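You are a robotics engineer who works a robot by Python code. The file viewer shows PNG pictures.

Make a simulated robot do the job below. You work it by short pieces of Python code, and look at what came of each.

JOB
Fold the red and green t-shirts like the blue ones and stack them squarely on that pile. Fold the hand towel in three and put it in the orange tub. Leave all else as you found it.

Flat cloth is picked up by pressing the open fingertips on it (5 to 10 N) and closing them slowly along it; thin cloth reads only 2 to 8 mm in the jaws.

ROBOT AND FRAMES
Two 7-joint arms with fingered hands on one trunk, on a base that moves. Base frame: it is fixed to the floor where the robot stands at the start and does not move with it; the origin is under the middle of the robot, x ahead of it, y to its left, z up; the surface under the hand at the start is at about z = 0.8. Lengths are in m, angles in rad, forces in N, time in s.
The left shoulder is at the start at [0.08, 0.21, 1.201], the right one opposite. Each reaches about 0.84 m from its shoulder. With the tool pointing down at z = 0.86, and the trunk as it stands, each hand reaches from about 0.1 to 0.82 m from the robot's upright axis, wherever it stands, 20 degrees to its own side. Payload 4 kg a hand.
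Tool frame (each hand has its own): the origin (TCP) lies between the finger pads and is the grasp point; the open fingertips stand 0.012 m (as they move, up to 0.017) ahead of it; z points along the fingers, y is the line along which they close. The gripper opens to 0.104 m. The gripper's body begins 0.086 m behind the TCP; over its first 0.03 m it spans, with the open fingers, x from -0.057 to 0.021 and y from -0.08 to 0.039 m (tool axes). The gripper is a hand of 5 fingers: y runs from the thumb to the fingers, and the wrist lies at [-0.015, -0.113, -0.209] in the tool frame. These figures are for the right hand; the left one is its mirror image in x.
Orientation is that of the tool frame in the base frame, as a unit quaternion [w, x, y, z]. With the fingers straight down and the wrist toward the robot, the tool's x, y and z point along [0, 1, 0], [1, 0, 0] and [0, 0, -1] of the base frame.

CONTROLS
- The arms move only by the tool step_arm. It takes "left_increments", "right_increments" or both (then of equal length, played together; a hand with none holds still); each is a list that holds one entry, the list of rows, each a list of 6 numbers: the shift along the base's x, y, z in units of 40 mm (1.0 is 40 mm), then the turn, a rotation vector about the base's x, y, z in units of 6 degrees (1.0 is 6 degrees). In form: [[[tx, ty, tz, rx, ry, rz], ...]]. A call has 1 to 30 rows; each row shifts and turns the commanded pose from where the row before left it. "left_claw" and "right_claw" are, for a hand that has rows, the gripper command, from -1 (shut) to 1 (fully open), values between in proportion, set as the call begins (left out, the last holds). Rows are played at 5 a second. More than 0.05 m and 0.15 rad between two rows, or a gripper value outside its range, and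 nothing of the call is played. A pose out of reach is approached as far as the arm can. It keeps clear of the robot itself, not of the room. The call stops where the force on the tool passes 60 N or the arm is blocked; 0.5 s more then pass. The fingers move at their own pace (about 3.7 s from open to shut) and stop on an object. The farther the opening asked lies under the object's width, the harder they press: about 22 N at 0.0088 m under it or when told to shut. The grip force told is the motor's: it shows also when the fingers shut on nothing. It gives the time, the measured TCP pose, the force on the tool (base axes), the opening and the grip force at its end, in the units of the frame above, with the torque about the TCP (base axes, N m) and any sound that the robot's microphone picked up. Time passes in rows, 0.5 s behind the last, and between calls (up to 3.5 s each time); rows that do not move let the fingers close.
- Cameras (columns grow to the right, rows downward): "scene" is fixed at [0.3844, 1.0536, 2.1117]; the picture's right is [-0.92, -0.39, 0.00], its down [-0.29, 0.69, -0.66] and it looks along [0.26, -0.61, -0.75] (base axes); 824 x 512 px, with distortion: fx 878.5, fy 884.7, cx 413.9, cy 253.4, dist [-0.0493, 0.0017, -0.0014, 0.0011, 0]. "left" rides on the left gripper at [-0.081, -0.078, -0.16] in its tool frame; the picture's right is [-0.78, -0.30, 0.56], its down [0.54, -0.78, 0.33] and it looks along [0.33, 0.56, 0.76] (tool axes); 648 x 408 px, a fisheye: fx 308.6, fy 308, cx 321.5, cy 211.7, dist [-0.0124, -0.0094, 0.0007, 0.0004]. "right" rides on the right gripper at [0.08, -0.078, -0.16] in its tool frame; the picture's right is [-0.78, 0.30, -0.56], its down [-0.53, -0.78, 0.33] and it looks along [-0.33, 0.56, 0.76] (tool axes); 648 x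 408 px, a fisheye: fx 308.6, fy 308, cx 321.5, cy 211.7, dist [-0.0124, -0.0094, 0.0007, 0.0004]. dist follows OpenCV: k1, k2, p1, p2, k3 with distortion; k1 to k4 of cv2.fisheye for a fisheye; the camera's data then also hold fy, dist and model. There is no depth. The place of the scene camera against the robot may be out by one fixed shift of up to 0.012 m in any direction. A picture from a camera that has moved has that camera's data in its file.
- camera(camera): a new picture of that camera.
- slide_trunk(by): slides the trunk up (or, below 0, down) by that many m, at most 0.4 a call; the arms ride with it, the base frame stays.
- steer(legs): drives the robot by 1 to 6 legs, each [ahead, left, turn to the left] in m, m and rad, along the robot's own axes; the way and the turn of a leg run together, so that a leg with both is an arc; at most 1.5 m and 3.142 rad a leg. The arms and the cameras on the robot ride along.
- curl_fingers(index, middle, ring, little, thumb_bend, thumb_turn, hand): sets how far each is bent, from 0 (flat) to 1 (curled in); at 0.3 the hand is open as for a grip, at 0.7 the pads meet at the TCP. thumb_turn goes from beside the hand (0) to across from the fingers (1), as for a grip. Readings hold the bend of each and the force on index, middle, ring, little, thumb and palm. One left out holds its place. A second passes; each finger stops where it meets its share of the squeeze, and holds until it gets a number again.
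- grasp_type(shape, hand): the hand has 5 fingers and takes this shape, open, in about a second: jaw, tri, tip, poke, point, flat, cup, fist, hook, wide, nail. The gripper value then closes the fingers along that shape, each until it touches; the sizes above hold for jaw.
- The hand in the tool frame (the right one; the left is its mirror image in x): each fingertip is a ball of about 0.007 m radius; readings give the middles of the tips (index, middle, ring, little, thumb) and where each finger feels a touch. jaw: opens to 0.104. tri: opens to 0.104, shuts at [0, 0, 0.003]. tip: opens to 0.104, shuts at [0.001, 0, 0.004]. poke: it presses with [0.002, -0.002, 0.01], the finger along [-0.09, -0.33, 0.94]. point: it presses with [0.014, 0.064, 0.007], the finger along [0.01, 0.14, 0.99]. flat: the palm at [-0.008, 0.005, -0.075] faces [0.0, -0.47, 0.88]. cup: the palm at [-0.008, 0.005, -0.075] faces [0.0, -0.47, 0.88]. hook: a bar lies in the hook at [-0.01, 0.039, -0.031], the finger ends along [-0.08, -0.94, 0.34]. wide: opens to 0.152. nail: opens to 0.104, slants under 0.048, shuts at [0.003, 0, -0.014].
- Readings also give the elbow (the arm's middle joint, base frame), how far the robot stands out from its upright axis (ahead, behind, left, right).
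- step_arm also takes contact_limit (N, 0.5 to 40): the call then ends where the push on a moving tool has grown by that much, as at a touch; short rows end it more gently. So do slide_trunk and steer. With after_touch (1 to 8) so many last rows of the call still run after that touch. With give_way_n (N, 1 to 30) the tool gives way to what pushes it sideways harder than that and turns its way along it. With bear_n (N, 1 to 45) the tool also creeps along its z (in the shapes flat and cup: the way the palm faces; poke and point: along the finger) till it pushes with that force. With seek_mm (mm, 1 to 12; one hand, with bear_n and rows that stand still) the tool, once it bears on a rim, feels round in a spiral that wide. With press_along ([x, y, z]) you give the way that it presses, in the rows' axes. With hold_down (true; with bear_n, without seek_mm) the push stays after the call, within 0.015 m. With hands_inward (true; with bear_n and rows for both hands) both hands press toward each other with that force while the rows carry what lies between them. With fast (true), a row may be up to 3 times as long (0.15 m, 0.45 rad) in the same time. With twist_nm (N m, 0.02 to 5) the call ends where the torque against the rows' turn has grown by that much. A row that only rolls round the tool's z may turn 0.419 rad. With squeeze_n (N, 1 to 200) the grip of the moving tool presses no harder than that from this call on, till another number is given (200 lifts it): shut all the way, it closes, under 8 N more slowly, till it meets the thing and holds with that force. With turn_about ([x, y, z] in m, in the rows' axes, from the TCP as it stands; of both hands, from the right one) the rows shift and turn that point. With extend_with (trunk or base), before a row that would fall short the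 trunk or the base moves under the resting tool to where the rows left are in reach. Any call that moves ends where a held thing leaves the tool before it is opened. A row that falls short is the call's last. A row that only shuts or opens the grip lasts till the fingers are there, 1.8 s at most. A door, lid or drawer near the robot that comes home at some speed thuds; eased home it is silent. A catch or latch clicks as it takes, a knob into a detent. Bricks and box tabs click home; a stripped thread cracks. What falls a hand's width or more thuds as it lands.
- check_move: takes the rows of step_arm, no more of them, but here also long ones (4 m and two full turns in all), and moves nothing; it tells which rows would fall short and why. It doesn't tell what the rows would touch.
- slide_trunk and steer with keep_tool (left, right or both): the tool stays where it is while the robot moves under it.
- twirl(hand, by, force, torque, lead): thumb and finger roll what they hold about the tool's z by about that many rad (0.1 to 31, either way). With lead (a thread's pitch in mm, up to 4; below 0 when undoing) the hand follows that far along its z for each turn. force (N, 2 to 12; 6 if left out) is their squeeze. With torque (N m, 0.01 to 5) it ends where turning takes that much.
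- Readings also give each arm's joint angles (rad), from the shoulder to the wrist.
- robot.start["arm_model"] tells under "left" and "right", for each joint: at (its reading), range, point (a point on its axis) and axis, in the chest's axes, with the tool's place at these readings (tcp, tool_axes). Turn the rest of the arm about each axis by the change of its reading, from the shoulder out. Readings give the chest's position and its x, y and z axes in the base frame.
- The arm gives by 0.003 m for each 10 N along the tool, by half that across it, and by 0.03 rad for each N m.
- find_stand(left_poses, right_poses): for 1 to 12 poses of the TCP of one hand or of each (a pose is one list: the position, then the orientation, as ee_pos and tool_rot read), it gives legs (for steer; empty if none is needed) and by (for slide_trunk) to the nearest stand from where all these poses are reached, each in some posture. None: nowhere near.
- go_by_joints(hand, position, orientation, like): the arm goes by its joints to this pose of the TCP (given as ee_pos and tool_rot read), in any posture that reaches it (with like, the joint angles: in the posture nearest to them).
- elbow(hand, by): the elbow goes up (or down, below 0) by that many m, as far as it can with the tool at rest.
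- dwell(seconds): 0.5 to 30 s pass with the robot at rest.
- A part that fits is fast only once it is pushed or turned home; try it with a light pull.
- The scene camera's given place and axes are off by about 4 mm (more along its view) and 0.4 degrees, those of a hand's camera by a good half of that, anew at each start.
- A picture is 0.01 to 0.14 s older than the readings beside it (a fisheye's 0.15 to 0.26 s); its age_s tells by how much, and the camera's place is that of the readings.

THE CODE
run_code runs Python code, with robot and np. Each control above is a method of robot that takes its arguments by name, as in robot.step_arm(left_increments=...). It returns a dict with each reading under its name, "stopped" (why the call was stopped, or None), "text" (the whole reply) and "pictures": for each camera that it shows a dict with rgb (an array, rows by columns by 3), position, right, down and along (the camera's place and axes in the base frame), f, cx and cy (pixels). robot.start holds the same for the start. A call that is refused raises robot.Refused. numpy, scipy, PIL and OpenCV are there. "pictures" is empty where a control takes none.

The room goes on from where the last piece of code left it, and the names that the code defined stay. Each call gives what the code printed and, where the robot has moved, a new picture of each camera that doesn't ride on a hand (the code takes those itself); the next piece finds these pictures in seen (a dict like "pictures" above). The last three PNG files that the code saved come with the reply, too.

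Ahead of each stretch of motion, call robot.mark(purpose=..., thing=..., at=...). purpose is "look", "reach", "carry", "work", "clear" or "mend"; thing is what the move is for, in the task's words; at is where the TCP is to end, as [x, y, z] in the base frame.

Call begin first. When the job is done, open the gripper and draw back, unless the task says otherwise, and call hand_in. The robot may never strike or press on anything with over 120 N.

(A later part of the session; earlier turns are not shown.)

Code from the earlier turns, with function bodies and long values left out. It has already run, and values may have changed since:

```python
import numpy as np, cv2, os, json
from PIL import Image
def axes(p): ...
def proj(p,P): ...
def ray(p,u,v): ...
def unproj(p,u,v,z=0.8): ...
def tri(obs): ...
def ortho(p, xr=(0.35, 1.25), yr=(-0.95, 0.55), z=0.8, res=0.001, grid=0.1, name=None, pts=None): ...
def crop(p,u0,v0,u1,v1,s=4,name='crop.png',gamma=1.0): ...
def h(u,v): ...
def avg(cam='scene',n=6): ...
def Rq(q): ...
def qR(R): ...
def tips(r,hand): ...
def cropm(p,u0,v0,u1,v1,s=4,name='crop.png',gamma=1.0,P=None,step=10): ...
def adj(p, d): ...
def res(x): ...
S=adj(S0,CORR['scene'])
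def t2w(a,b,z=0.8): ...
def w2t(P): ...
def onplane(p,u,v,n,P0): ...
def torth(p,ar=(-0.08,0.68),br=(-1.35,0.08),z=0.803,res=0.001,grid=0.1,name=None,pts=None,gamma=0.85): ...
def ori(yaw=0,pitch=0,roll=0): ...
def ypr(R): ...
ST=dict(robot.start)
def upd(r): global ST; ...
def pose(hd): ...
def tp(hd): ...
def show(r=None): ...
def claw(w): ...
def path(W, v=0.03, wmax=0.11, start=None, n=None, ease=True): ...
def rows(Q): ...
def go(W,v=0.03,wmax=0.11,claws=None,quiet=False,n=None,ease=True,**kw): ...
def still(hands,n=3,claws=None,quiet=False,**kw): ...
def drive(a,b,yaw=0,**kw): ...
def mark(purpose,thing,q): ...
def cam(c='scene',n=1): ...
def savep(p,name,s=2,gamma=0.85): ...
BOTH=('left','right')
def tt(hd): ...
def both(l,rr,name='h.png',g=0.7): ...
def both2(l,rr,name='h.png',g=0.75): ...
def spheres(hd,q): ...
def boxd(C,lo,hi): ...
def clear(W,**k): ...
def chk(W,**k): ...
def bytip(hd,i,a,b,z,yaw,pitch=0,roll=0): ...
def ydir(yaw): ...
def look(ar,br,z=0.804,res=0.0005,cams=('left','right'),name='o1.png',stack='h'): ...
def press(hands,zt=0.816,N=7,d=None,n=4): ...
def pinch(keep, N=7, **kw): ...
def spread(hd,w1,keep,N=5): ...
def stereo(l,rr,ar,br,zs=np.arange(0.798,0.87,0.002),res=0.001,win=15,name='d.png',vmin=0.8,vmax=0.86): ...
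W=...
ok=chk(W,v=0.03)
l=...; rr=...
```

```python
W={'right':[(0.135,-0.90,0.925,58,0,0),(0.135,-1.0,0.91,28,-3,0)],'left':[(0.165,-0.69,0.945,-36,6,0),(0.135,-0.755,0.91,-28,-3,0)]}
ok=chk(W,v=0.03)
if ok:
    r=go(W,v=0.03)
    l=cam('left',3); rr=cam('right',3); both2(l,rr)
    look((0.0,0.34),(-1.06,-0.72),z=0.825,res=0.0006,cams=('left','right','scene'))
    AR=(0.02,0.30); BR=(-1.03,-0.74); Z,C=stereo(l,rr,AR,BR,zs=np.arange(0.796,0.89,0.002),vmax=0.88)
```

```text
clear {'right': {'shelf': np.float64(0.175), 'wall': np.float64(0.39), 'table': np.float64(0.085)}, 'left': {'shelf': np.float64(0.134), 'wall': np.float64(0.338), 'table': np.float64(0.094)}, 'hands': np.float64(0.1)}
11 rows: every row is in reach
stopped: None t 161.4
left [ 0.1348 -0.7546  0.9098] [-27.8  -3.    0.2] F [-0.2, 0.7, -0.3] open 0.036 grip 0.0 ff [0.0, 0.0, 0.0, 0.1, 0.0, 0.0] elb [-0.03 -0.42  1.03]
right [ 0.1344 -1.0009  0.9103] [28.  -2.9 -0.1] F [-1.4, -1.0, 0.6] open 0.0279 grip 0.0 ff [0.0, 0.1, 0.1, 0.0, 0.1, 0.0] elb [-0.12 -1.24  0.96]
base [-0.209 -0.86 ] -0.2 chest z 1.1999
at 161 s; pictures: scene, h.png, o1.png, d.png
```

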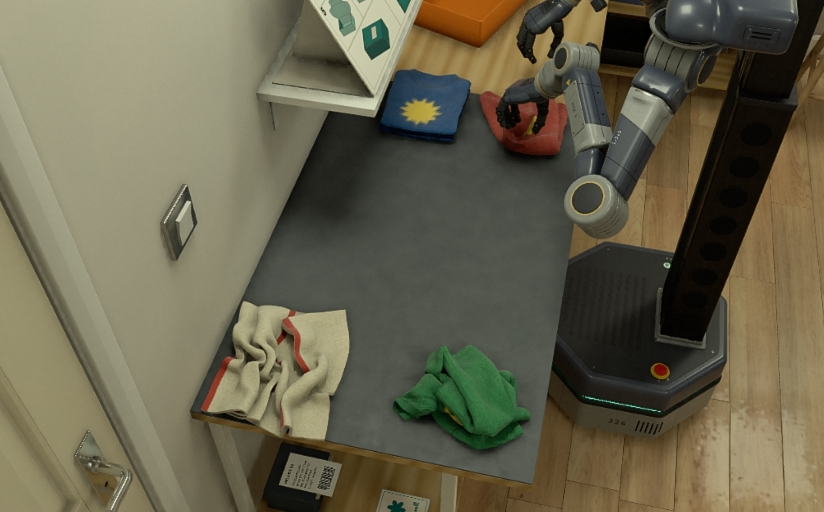

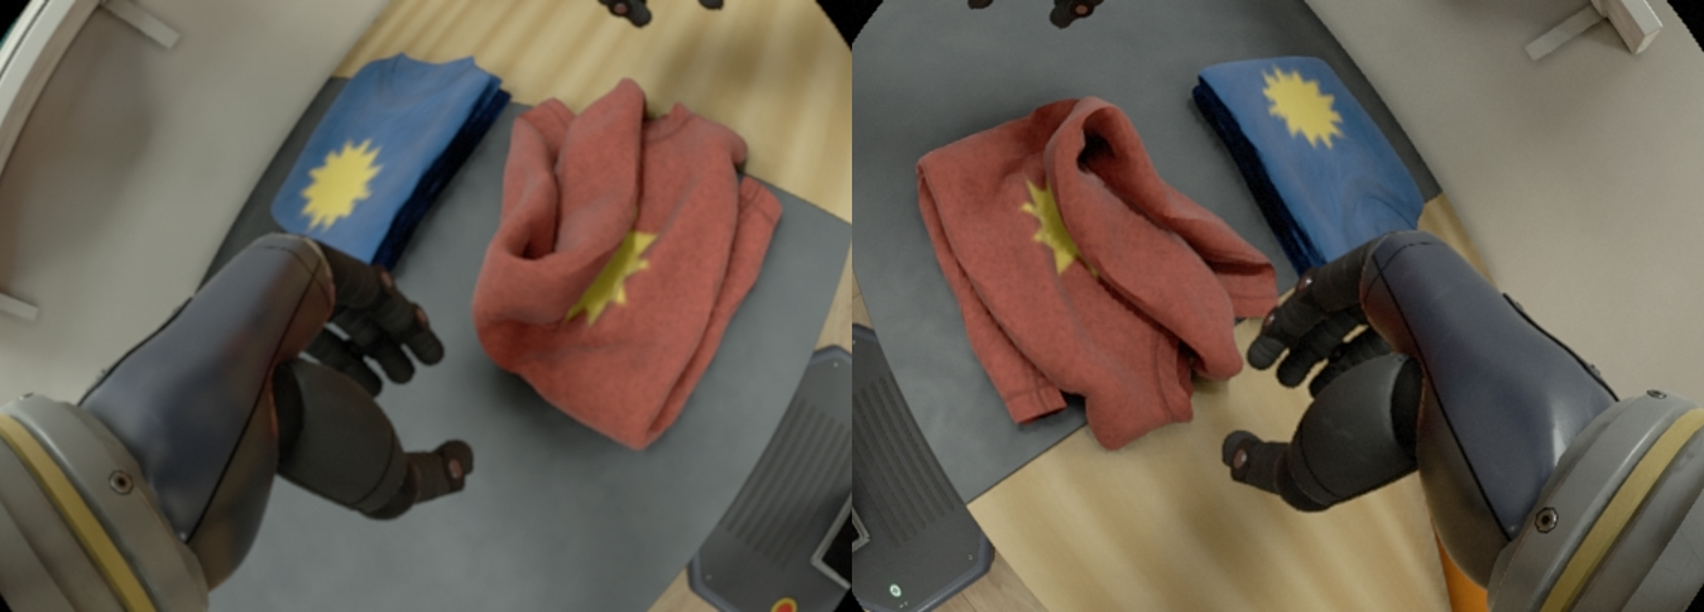

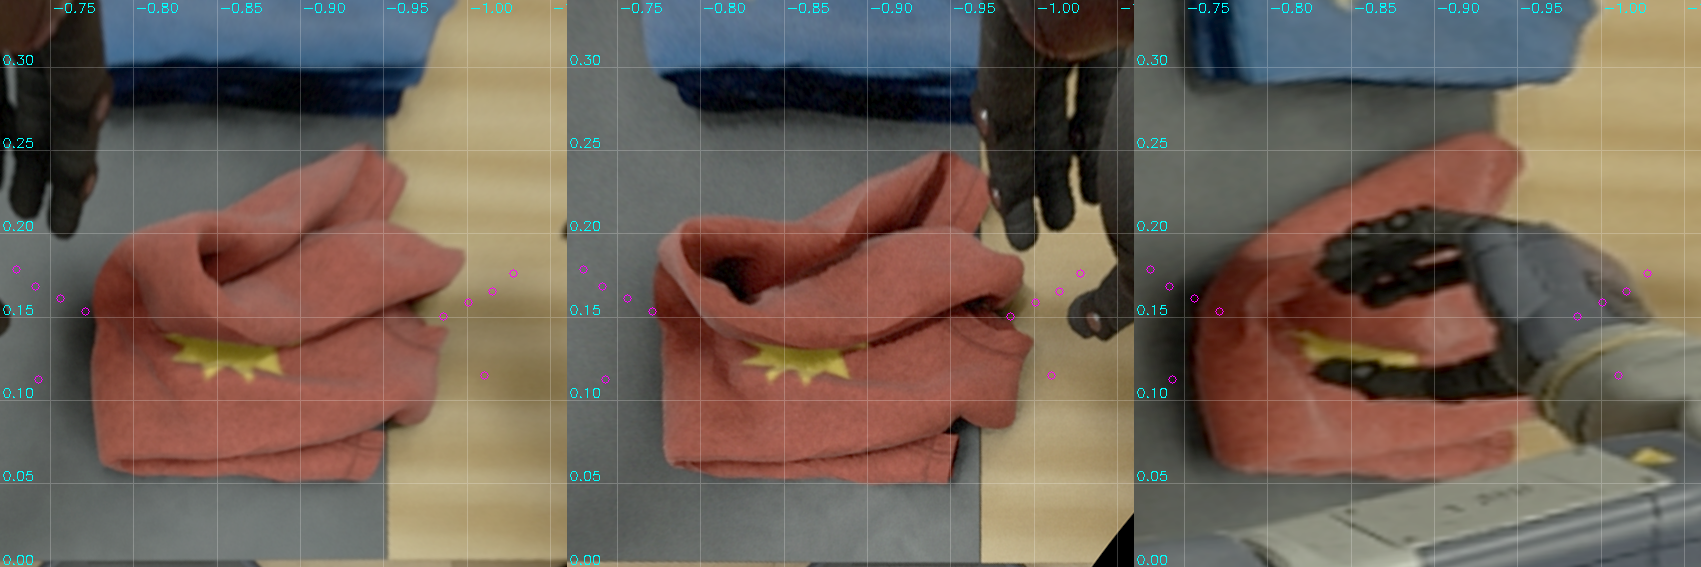

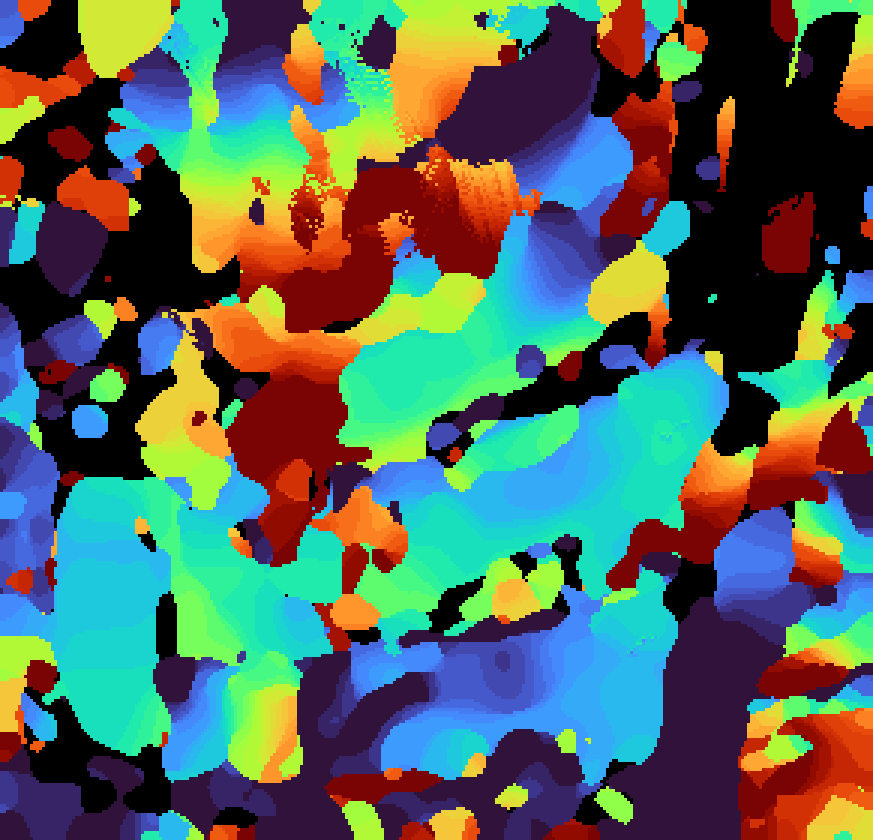

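```python
def bytipw(hd,w,a,b,z,yaw,pitch=0,roll=0,i=4):
    t_=np.array([0,-(w/2+0.007),0.003]) if i==4 else np.array([0.0,(w/2+0.007),0.004]); p=w2t(t2w(a,b,z)-ori(yaw,pitch,roll).apply(t_)); return (*p,yaw,pitch,roll)
w=0.07
W={'left':[bytipw('left',w,0.105,-0.80,0.885,-14,20,-12),bytipw('left',w,0.108,-0.825,0.842,-8,32,-16)],
   'right':[bytipw('right',w,0.11,-0.965,0.885,14,20,12),bytipw('right',w,0.118,-0.94,0.836,8,32,16)]}
ok=chk(W,v=0.02)
```

```text
clear {'left': {'shelf': np.float64(0.204), 'wall': np.float64(0.39), 'table': np.float64(0.051)}, 'right': {'shelf': np.float64(0.211), 'wall': np.float64(0.39), 'table': np.float64(0.045)}, 'hands': np.float64(0.031)}
8 rows: every row is in reach
at 161 s; pictures: scene
```

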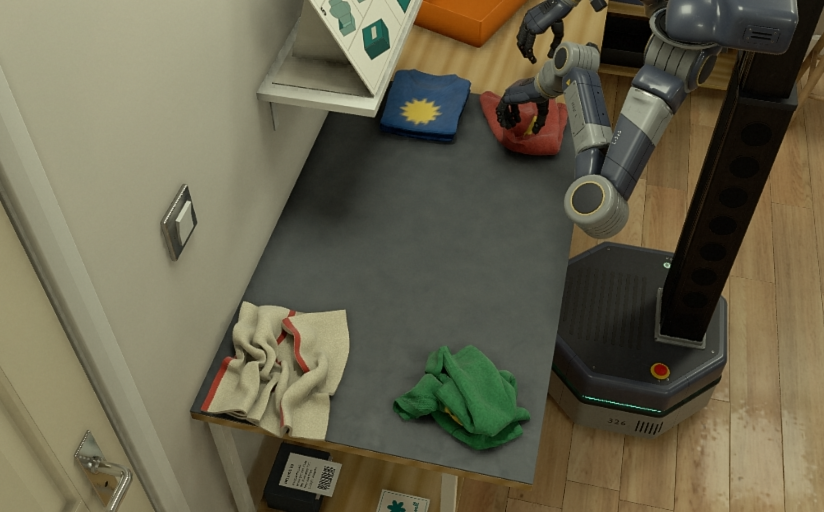

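```python
w=0.09
W={'left':[bytipw('left',w,0.10,-0.80,0.885,-14,22,-12),bytipw('left',w,0.108,-0.825,0.842,-8,34,-16)],
   'right':[bytipw('right',w,0.108,-0.965,0.885,14,22,12),bytipw('right',w,0.118,-0.94,0.836,8,34,16)]}
ok=chk(W,v=0.016,wmax=0.08)
mark('mend','red t-shirt',(0.24,-0.88,0.87))
if ok:
    r=go(W,v=0.016,wmax=0.08,claws={'left':claw(w),'right':claw(w)},quiet=True)
    W={'left':[bytipw('left',w,0.15,-0.825,0.845,-8,34,-16),bytipw('left',w,0.195,-0.822,0.85,-8,34,-16)],
       'right':[bytipw('right',w,0.15,-0.94,0.838,8,34,16),bytipw('right',w,0.195,-0.942,0.843,8,34,16)]}
    if chk(W,v=0.012): r=go(W,v=0.012)
    l=cam('left',2); rr=cam('right',2); both2(l,rr)
    s=cam(n=2); cropm(s,440,40,620,180,6,'c1.png',0.7,step=0)
```

```text
clear {'left': {'shelf': np.float64(0.204), 'wall': np.float64(0.39), 'table': np.float64(0.058)}, 'right': {'shelf': np.float64(0.209), 'wall': np.float64(0.388), 'table': np.float64(0.052)}, 'hands': np.float64(0.03)}
11 rows: every row is in reach
clear {'left': {'shelf': np.float64(0.173), 'wall': np.float64(0.321), 'table': np.float64(0.058)}, 'right': {'shelf': np.float64(0.179), 'wall': np.float64(0.321), 'table': np.float64(0.051)}, 'hands': np.float64(0.029)}
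9 rows: every row is in reach
stopped: None t 170.9
left [ 0.2365 -0.8271  0.8806] [ -8.2  34.1 -15.9] F [0.8, 0.2, -0.3] open 0.0905 grip 0.1 ff [0.0, 0.0, 0.1, 0.0, 0.0, 0.1] elb [-0.25 -0.69  0.93]
right [ 0.2368 -0.9363  0.8751] [ 8.4 33.8 15.5] F [-0.7, 1.8, -0.9] open 0.0924 grip 0.1 ff [0.0, 0.0, 0.0, 0.0, 0.0, 0.1] elb [-0.17 -0.83  1.02]
base [-0.209 -0.86 ] -0.2 chest z 1.2
at 171 s; pictures: scene, h.png, c1.png
```

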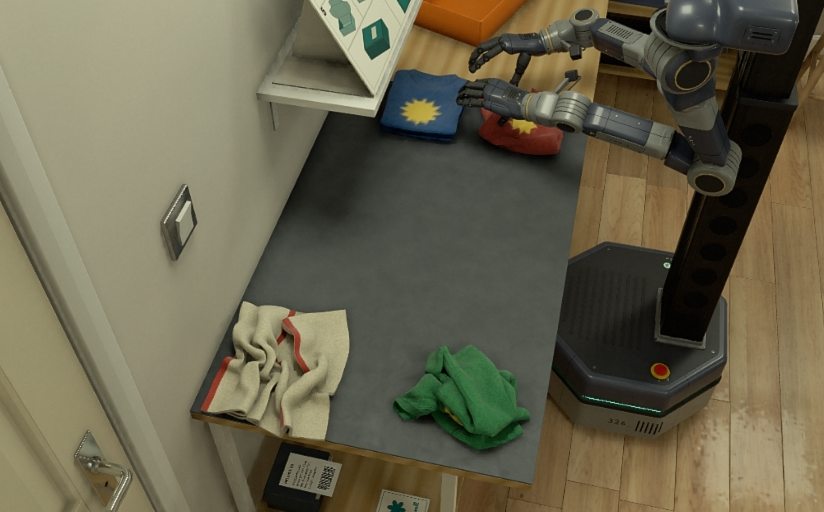

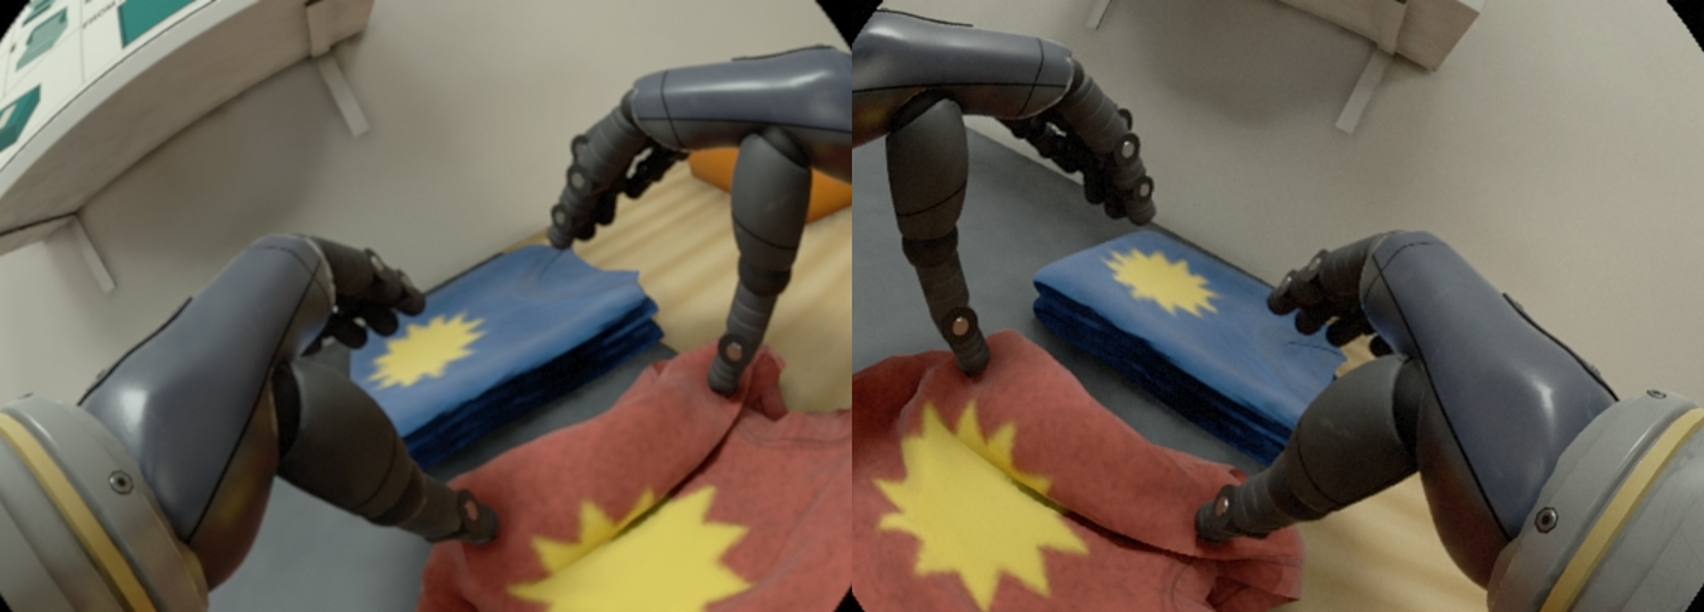

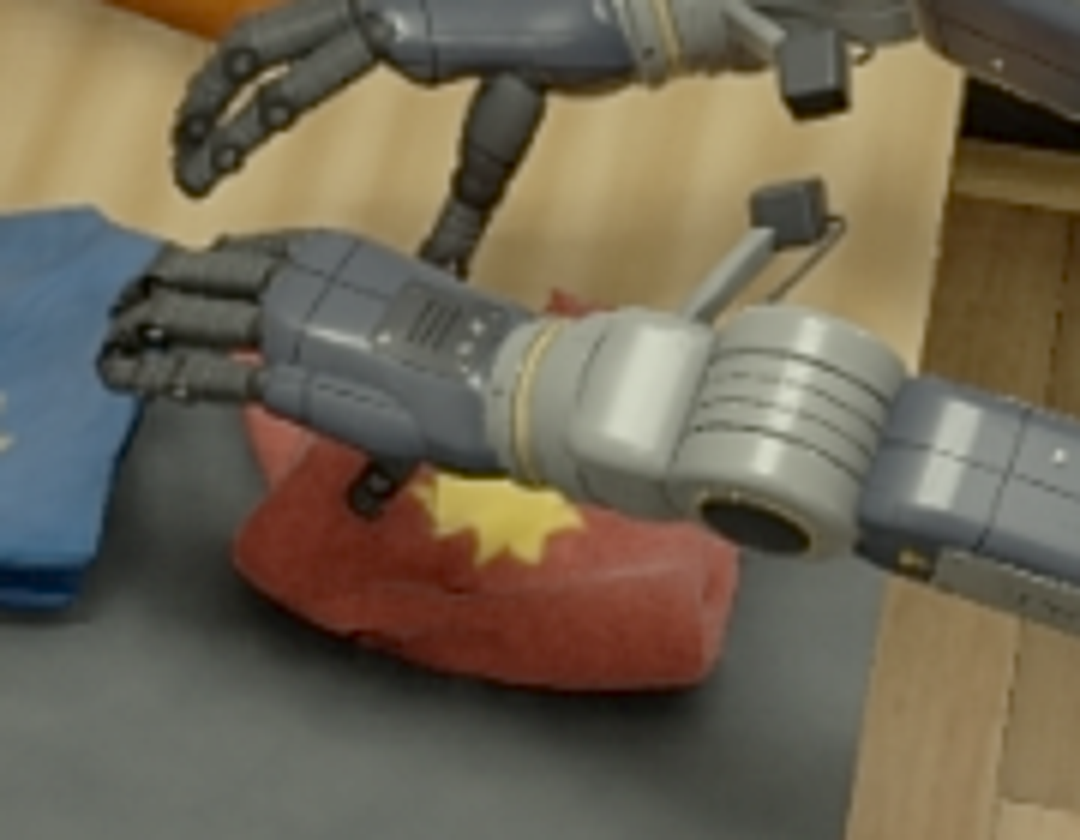

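```python
W={'left':[bytipw('left',w,0.21,-0.821,0.841,-8,32,-16),bytipw('left',w,0.232,-0.82,0.834,-8,30,-16)],
   'right':[bytipw('right',w,0.21,-0.943,0.835,8,32,16),bytipw('right',w,0.232,-0.944,0.830,8,30,16)]}
if chk(W,v=0.009): r=go(W,v=0.009)
l=cam('left',2); rr=cam('right',2); both2(l,rr)
s=cam(n=2); cropm(s,440,40,620,180,6,'c1.png',0.7,step=0)
print(ST['right_joint angles'],ST['left_joint angles'])
```

```text
clear {'left': {'shelf': np.float64(0.164), 'wall': np.float64(0.278), 'table': np.float64(0.047)}, 'right': {'shelf': np.float64(0.17), 'wall': np.float64(0.278), 'table': np.float64(0.043)}, 'hands': np.float64(0.033)}
6 rows: every row is in reach
stopped: None t 172.7
left [ 0.2758 -0.8258  0.8626] [ -8.   30.3 -15.7] F [-0.3, -0.6, 0.1] open 0.0905 grip 0.1 ff [0.0, 0.1, 0.0, 0.0, 0.0, 0.1] elb [-0.2  -0.68  0.91]
right [ 0.2754 -0.9392  0.858 ] [ 7.9 29.8 16. ] F [-1.8, 1.3, 0.3] open 0.0924 grip 0.1 ff [0.1, 0.0, 0.0, 0.1, 0.0, 0.0] elb [-0.14 -0.85  1.  ]
base [-0.209 -0.86 ] -0.2 chest z 1.2004
[1.59, -0.791, -1.007, 1.899, 0.56, -1.021, -1.236] [0.606, -0.22, -0.817, 1.88, 0.188, -0.557, -0.119]
at 173 s; pictures: scene, h.png, c1.png
```

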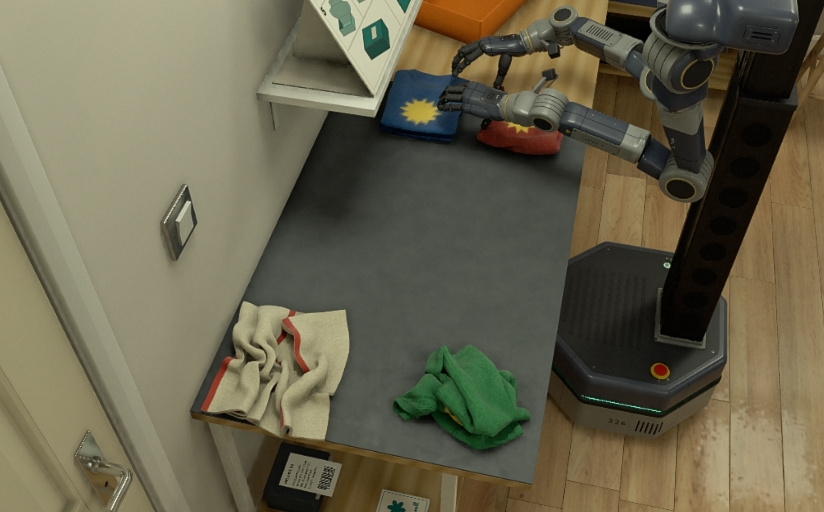

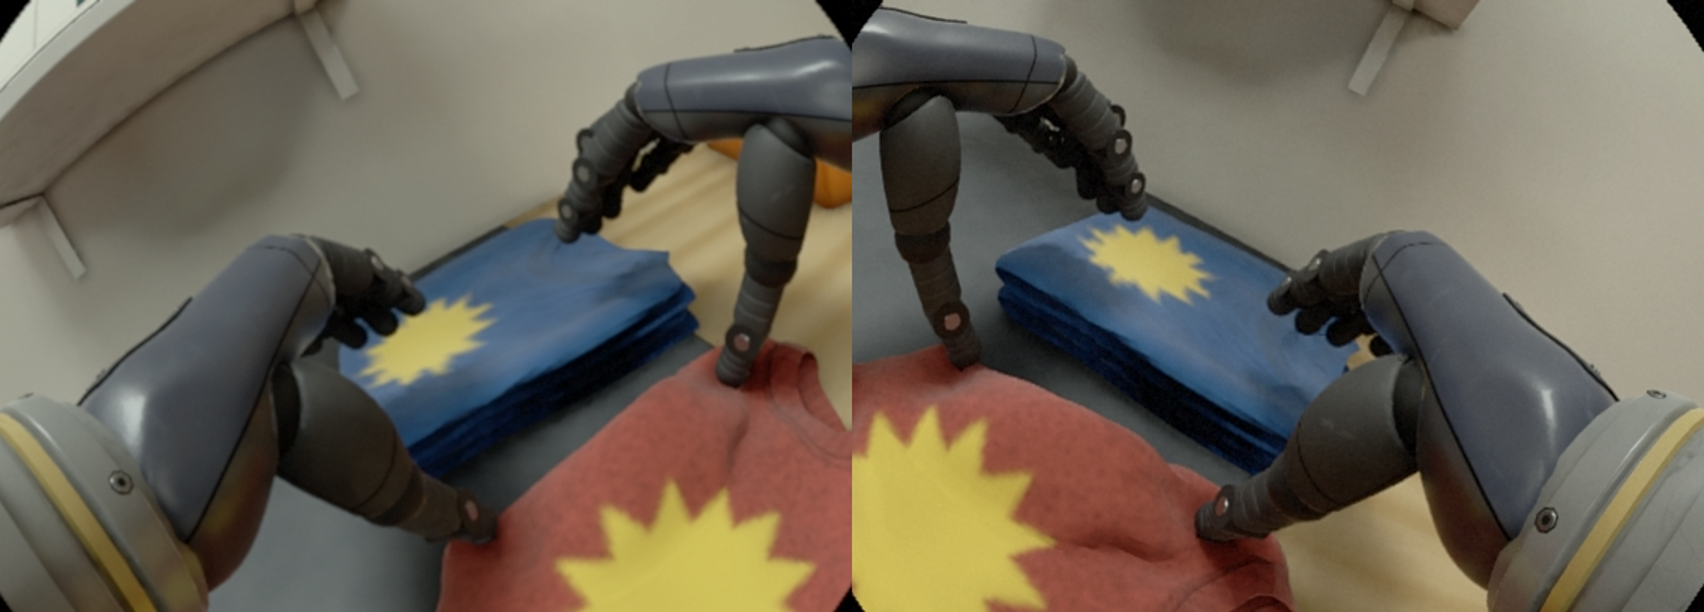

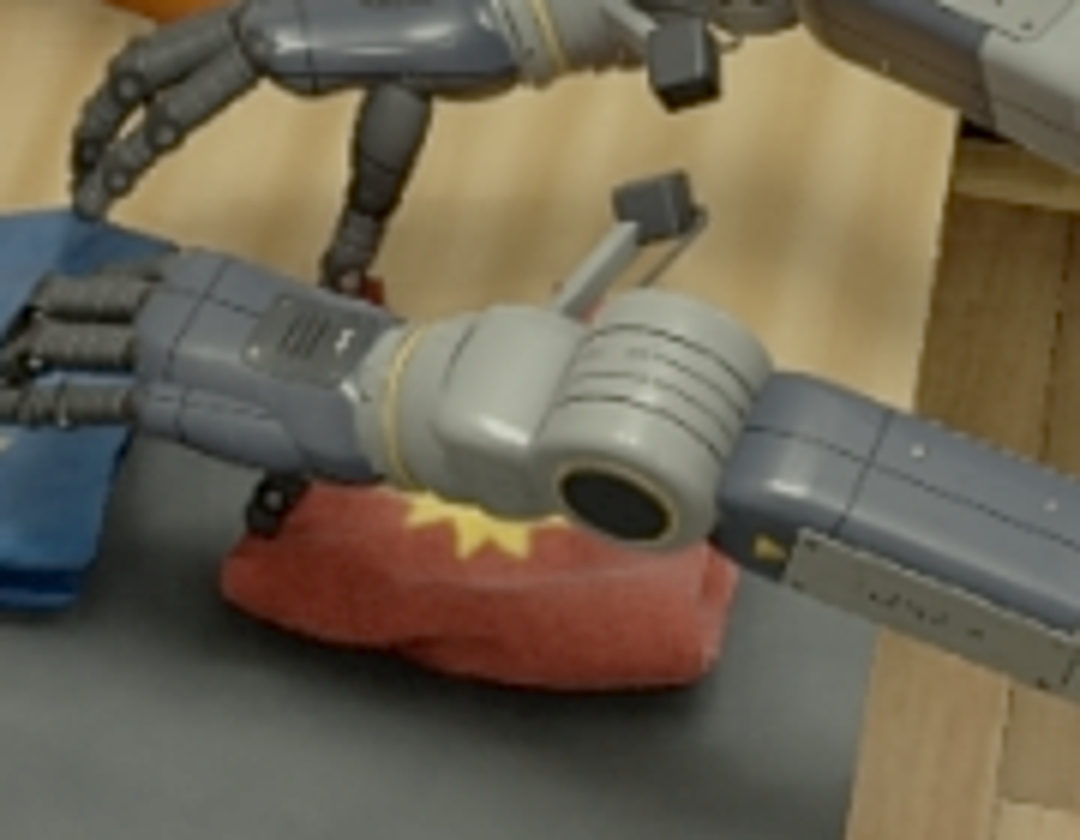

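```python
w0=0.036
W={'left':[(0.265,-0.818,0.895,-11,24,-12),(0.235,-0.785,0.90,-22,-4,-2)],'right':[(0.265,-0.945,0.895,11,24,12),(0.235,-0.972,0.90,22,-4,2)]}
ok=chk(W,v=0.025)
mark('reach','red t-shirt',(0.235,-0.88,0.82))
if ok:
    r=go(W,v=0.025,claws={'left':claw(w0),'right':claw(w0)})
    l=cam('left',3); rr=cam('right',3); both2(l,rr)
    look((0.02,0.52),(-1.04,-0.72),z=0.825,res=0.0006,cams=('left','right','scene'))
    print(ST['right_joint angles'],ST['left_joint angles'])
```

```text
clear {'left': {'shelf': np.float64(0.122), 'wall': np.float64(0.278), 'table': np.float64(0.047)}, 'right': {'shelf': np.float64(0.126), 'wall': np.float64(0.278), 'table': np.float64(0.042)}, 'hands': np.float64(0.034)}
8 rows: every row is in reach
stopped: None t 175.9
left [ 0.2351 -0.7858  0.9004] [-21.9  -4.3  -2.4] F [-0.4, 0.4, -1.3] open 0.0338 grip 0.1 ff [0.1, 0.0, 0.0, 0.0, 0.0, 0.0] elb [-0.03 -0.58  0.93]
right [ 0.2355 -0.9714  0.9002] [22.  -3.9  2.3] F [-1.4, -1.1, 0.8] open 0.0353 grip 0.0 ff [0.0, 0.0, 0.0, 0.1, 0.0, 0.0] elb [-0.04 -1.17  0.93]
base [-0.209 -0.86 ] -0.2 chest z 1.2001
[0.738, 0.499, -1.07, 1.991, 0.45, -1.602, 0.199] [0.476, 0.459, -0.913, 1.962, 0.33, -1.641, 0.255]
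at 176 s; pictures: scene, h.png, o1.png
```

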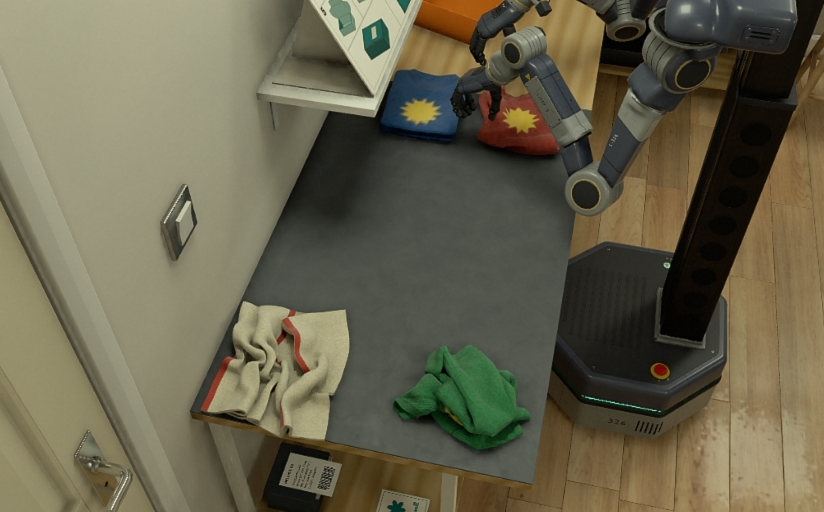

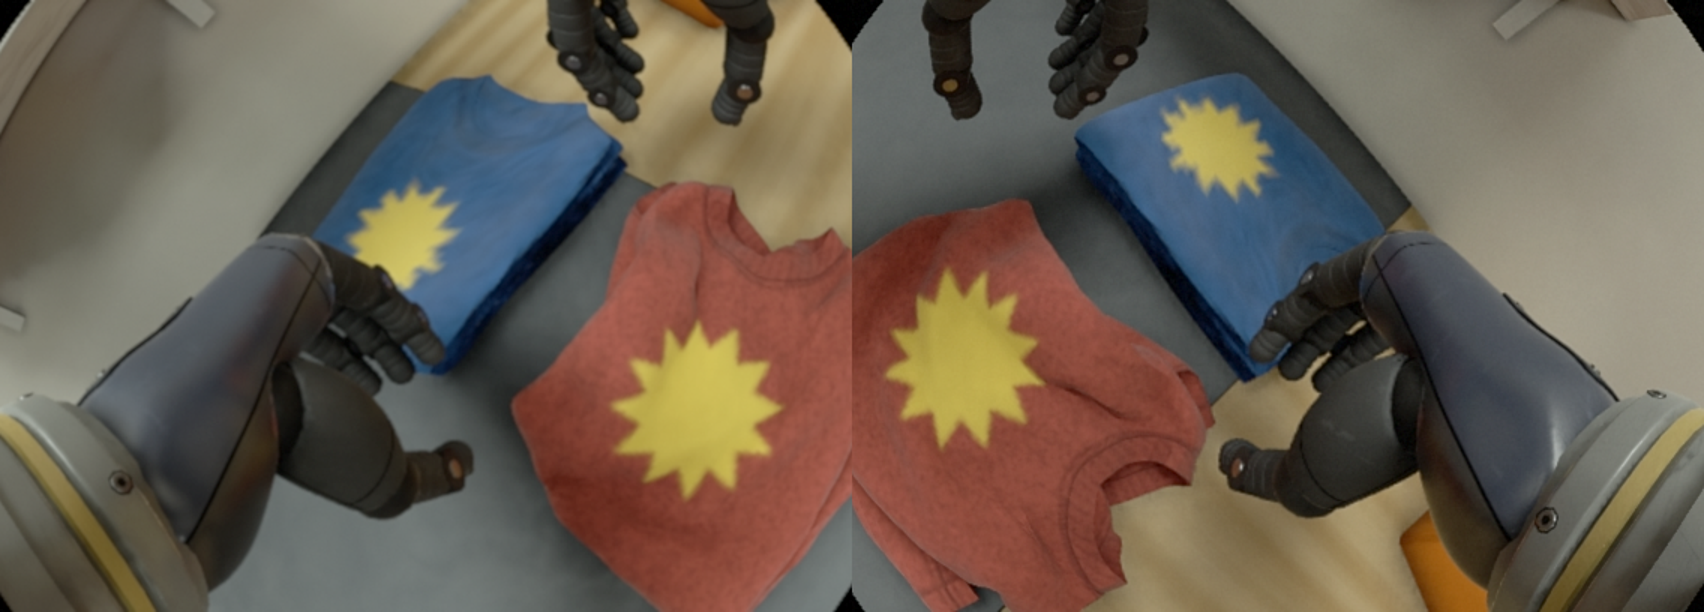

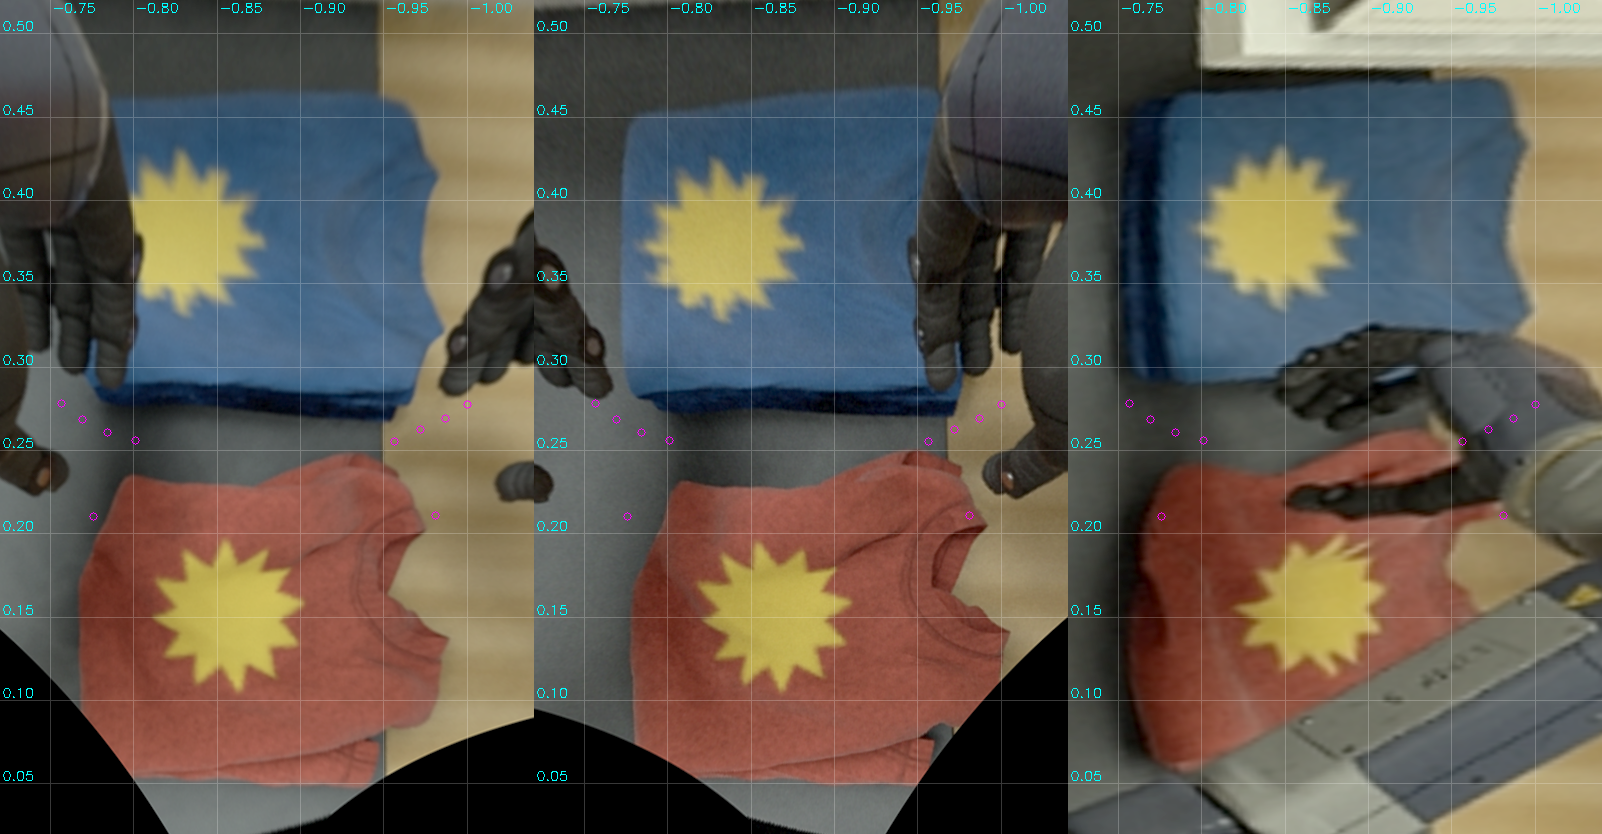

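```python
print(ST['left_opening'],ST['right_opening'])
W={'left':[(0.222,-0.806,0.865,-20,-8,-7),(0.220,-0.810,0.845,-20,-10,-7)],'right':[(0.236,-0.94,0.865,17,-8,7),(0.236,-0.932,0.845,17,-10,7)]}
ok=chk(W,v=0.02)
if ok:
    r=go(W,v=0.02); print(tt('left').round(3),tt('right').round(3))
    look((0.12,0.34),(-1.04,-0.72),z=0.82,res=0.0004,cams=('left','right'))
```

```text
0.0338 0.0353
clear {'left': {'shelf': np.float64(0.121), 'wall': np.float64(0.288), 'table': np.float64(0.026)}, 'right': {'shelf': np.float64(0.125), 'wall': np.float64(0.282), 'table': np.float64(0.026)}, 'hands': np.float64(-0.017)}
4 rows: every row is in reach
stopped: None t 177.2
left [ 0.2191 -0.8099  0.8452] [-19.9  -9.8  -6.9] F [-0.9, -0.2, 0.1] open 0.0335 grip 0.0 ff [0.1, 0.0, 0.0, 0.1, 0.0, 0.0] elb [-0.05 -0.59  0.92]
right [ 0.2351 -0.9325  0.8451] [16.9 -9.9  6.9] F [-0.7, 0.1, 0.5] open 0.0363 grip 0.1 ff [0.0, 0.1, 0.1, 0.1, 0.0, 0.0] elb [-0.04 -1.15  0.93]
base [-0.209 -0.86 ] -0.2 chest z 1.201
[[ 0.24  -0.824  0.837]
 [ 0.244 -0.808  0.836]
 [ 0.251 -0.792  0.838]
 [ 0.262 -0.779  0.847]
 [ 0.194 -0.801  0.847]] [[ 0.255 -0.92   0.837]
 [ 0.261 -0.936  0.836]
 [ 0.266 -0.951  0.837]
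 [ 0.275 -0.965  0.846]
 [ 0.21  -0.94   0.846]]
at 177 s; pictures: scene, o1.png
```

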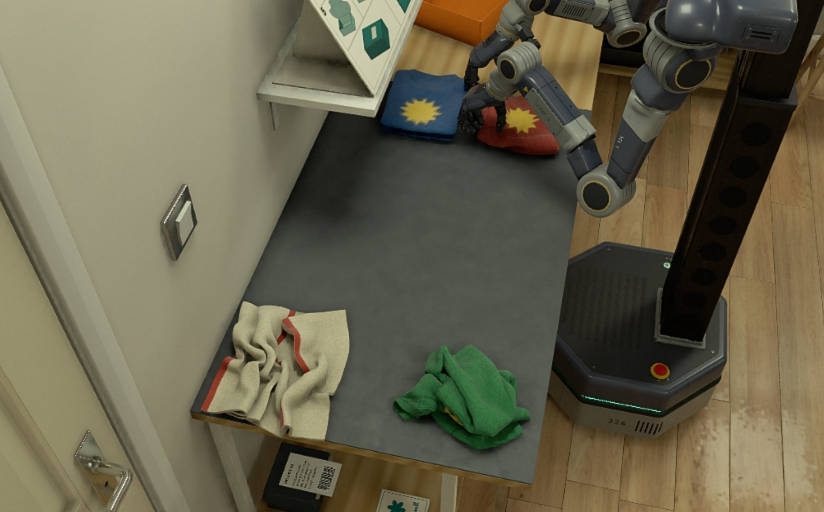

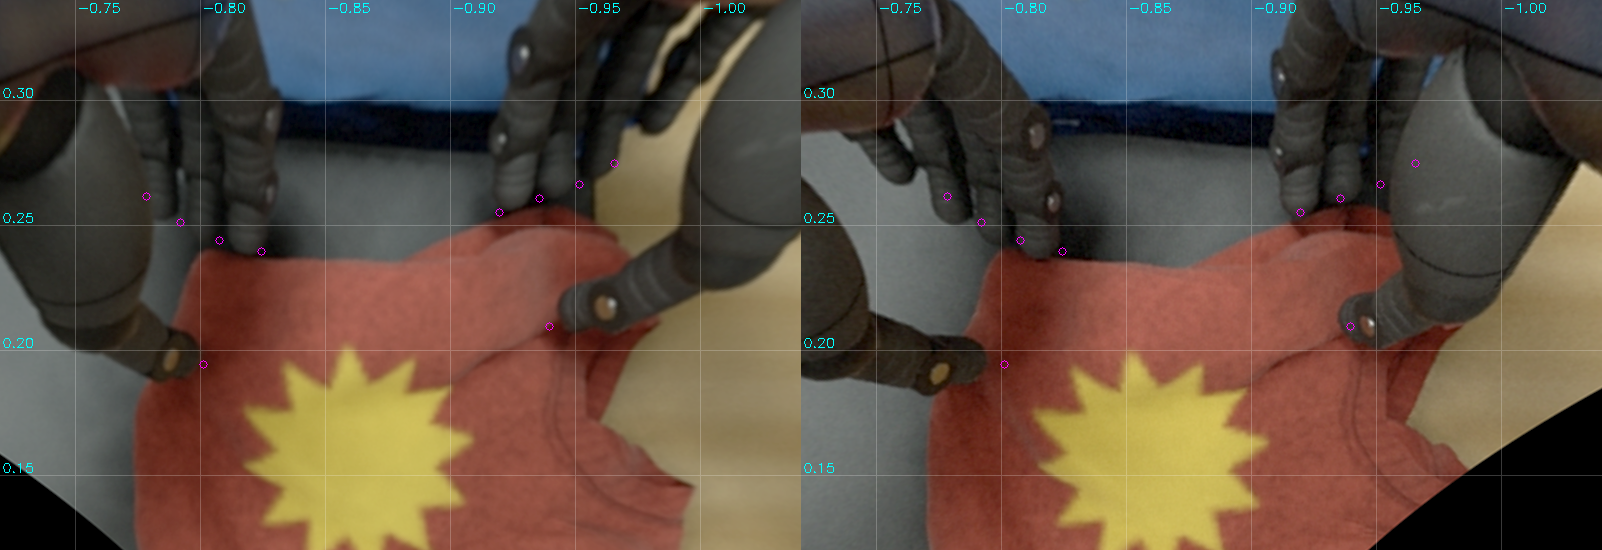

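```python
r=press(BOTH,zt=0.822,N=6,d={'left':(0.004,0.0),'right':(0.006,-0.001)}); show(r); print(tt('left').round(3),tt('right').round(3))
r=pinch({'left':-1,'right':-1},N=6)
l=cam('left',2); rr=cam('right',2); both2(l,rr)
```

```text
stopped: None t 178.9
left [ 0.2227 -0.8103  0.8165] [-19.8  -9.2  -6.7] F [0.2, -0.6, 6.4] open 0.036 grip 0.1 ff [0.0, 6.7, 0.1, 0.0, 0.0, 0.1] elb [-0.07 -0.6   0.91]
right [ 0.2404 -0.9328  0.8175] [16.9 -9.6  6.9] F [-2.1, 0.6, 0.8] open 0.0353 grip 0.1 ff [0.0, 0.9, 0.5, 0.0, 0.0, 0.0] elb [-0.05 -1.15  0.92]
base [-0.209 -0.86 ] -0.2 chest z 1.201
[[ 0.243 -0.825  0.809]
 [ 0.248 -0.809  0.807]
 [ 0.255 -0.792  0.81 ]
 [ 0.265 -0.779  0.819]
 [ 0.198 -0.802  0.818]] [[ 0.261 -0.92   0.809]
 [ 0.266 -0.936  0.808]
 [ 0.271 -0.952  0.81 ]
 [ 0.28  -0.966  0.819]
 [ 0.215 -0.94   0.818]]
stopped: None t 181.2
left [ 0.2048 -0.8047  0.8151] [-19.9  -9.6  -7. ] F [-1.1, -1.0, 5.7] open 0.0 grip 21.7 ff [0.0, 0.0, 0.1, 0.1, 0.0, 0.0] elb [-0.09 -0.61  0.91]
right [ 0.2217 -0.9372  0.8148] [17.  -9.8  6.9] F [-2.2, -1.0, 5.9] open 0.0 grip 22.7 ff [0.0, 0.0, 0.0, 0.1, 0.0, 0.1] elb [-0.08 -1.14  0.91]
base [-0.209 -0.86 ] -0.2 chest z 1.201
at 181 s; pictures: scene, h.png
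```

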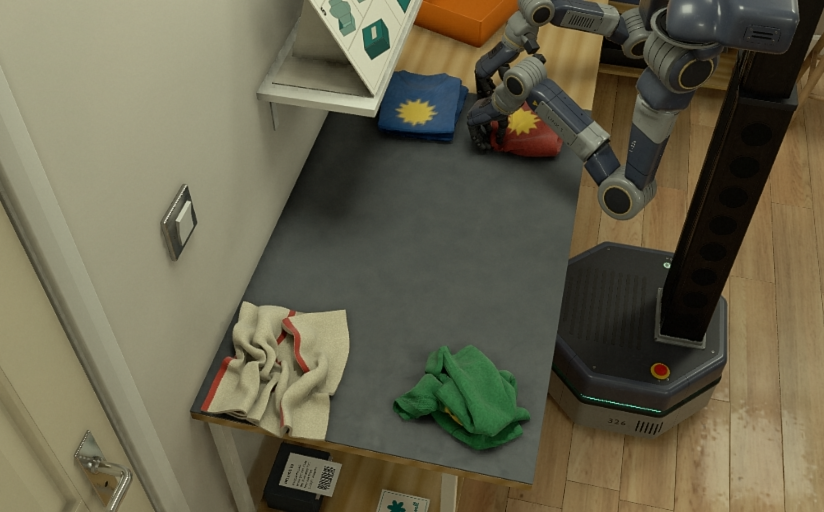

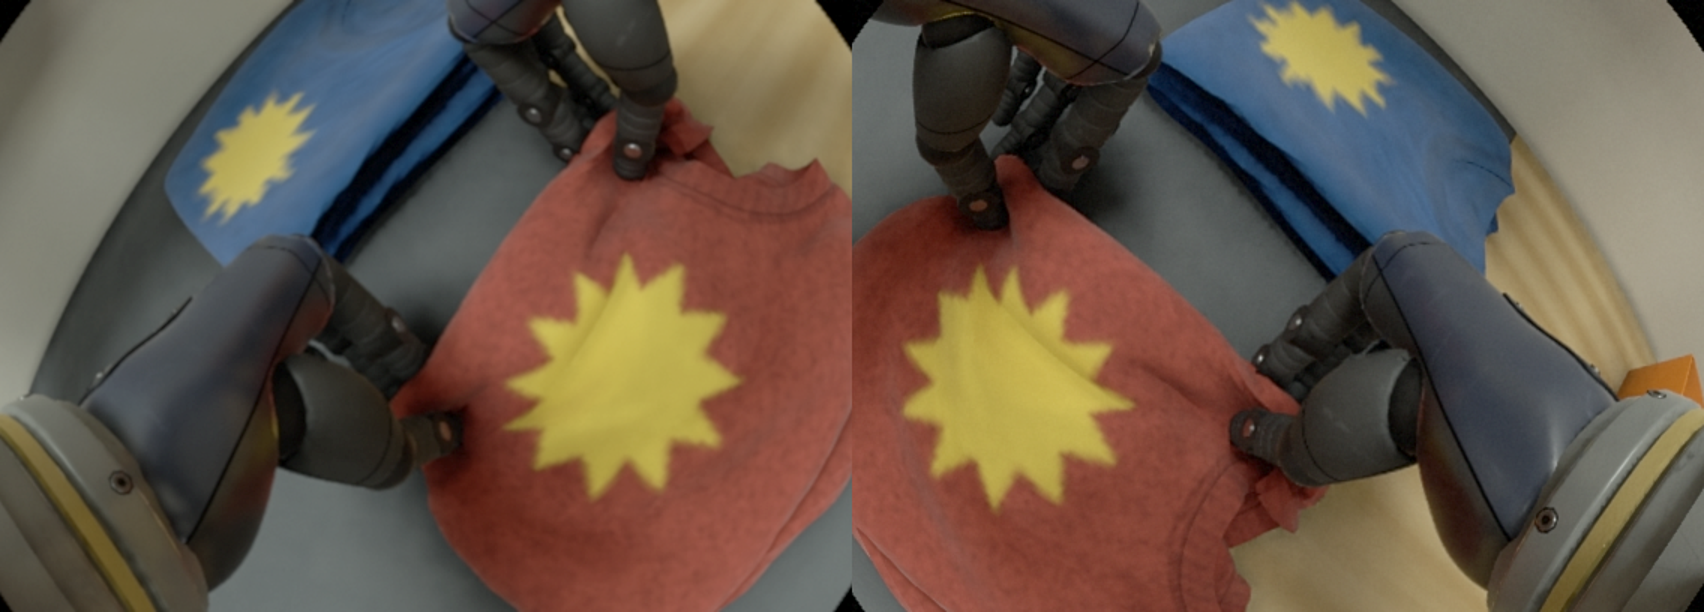

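```python
mark('carry','red t-shirt',(0.445,-0.875,0.865))
W={'left':[(0.207,-0.802,0.85,-19,-4,-7),(0.22,-0.799,0.895,-18,4,-7)],'right':[(0.223,-0.94,0.85,17,-4,7),(0.232,-0.943,0.895,17,4,7)]}
r=go(W,v=0.018)
l=cam('left',2); rr=cam('right',2); both2(l,rr)
s=cam(n=3); a=cropm(S,365,55,490,155,6,None,0.6,step=10); b=cropm(s,365,55,490,155,6,None,0.6,step=10); Image.fromarray(np.hstack([a,b])).save('c1.png')
cropm(s,440,60,600,180,6,'c2.png',0.6,step=0)
```

```text
stopped: None t 182.9
left [ 0.2201 -0.7995  0.8929] [-18.    3.7  -6.8] F [0.2, -2.2, -0.4] open 0.0 grip 22.1 ff [0.0, 0.0, 0.1, 0.0, 0.1, 0.0] elb [-0.1  -0.61  0.9 ]
right [ 0.2324 -0.943   0.8932] [17.2  3.9  7.1] F [0.5, 2.9, -1.0] open 0.0 grip 22.0 ff [0.0, 0.1, 0.0, 0.1, 0.0, 0.1] elb [-0.09 -1.13  0.91]
base [-0.209 -0.86 ] -0.2 chest z 1.2009
at 183 s; pictures: scene, h.png, c1.png, c2.png
```

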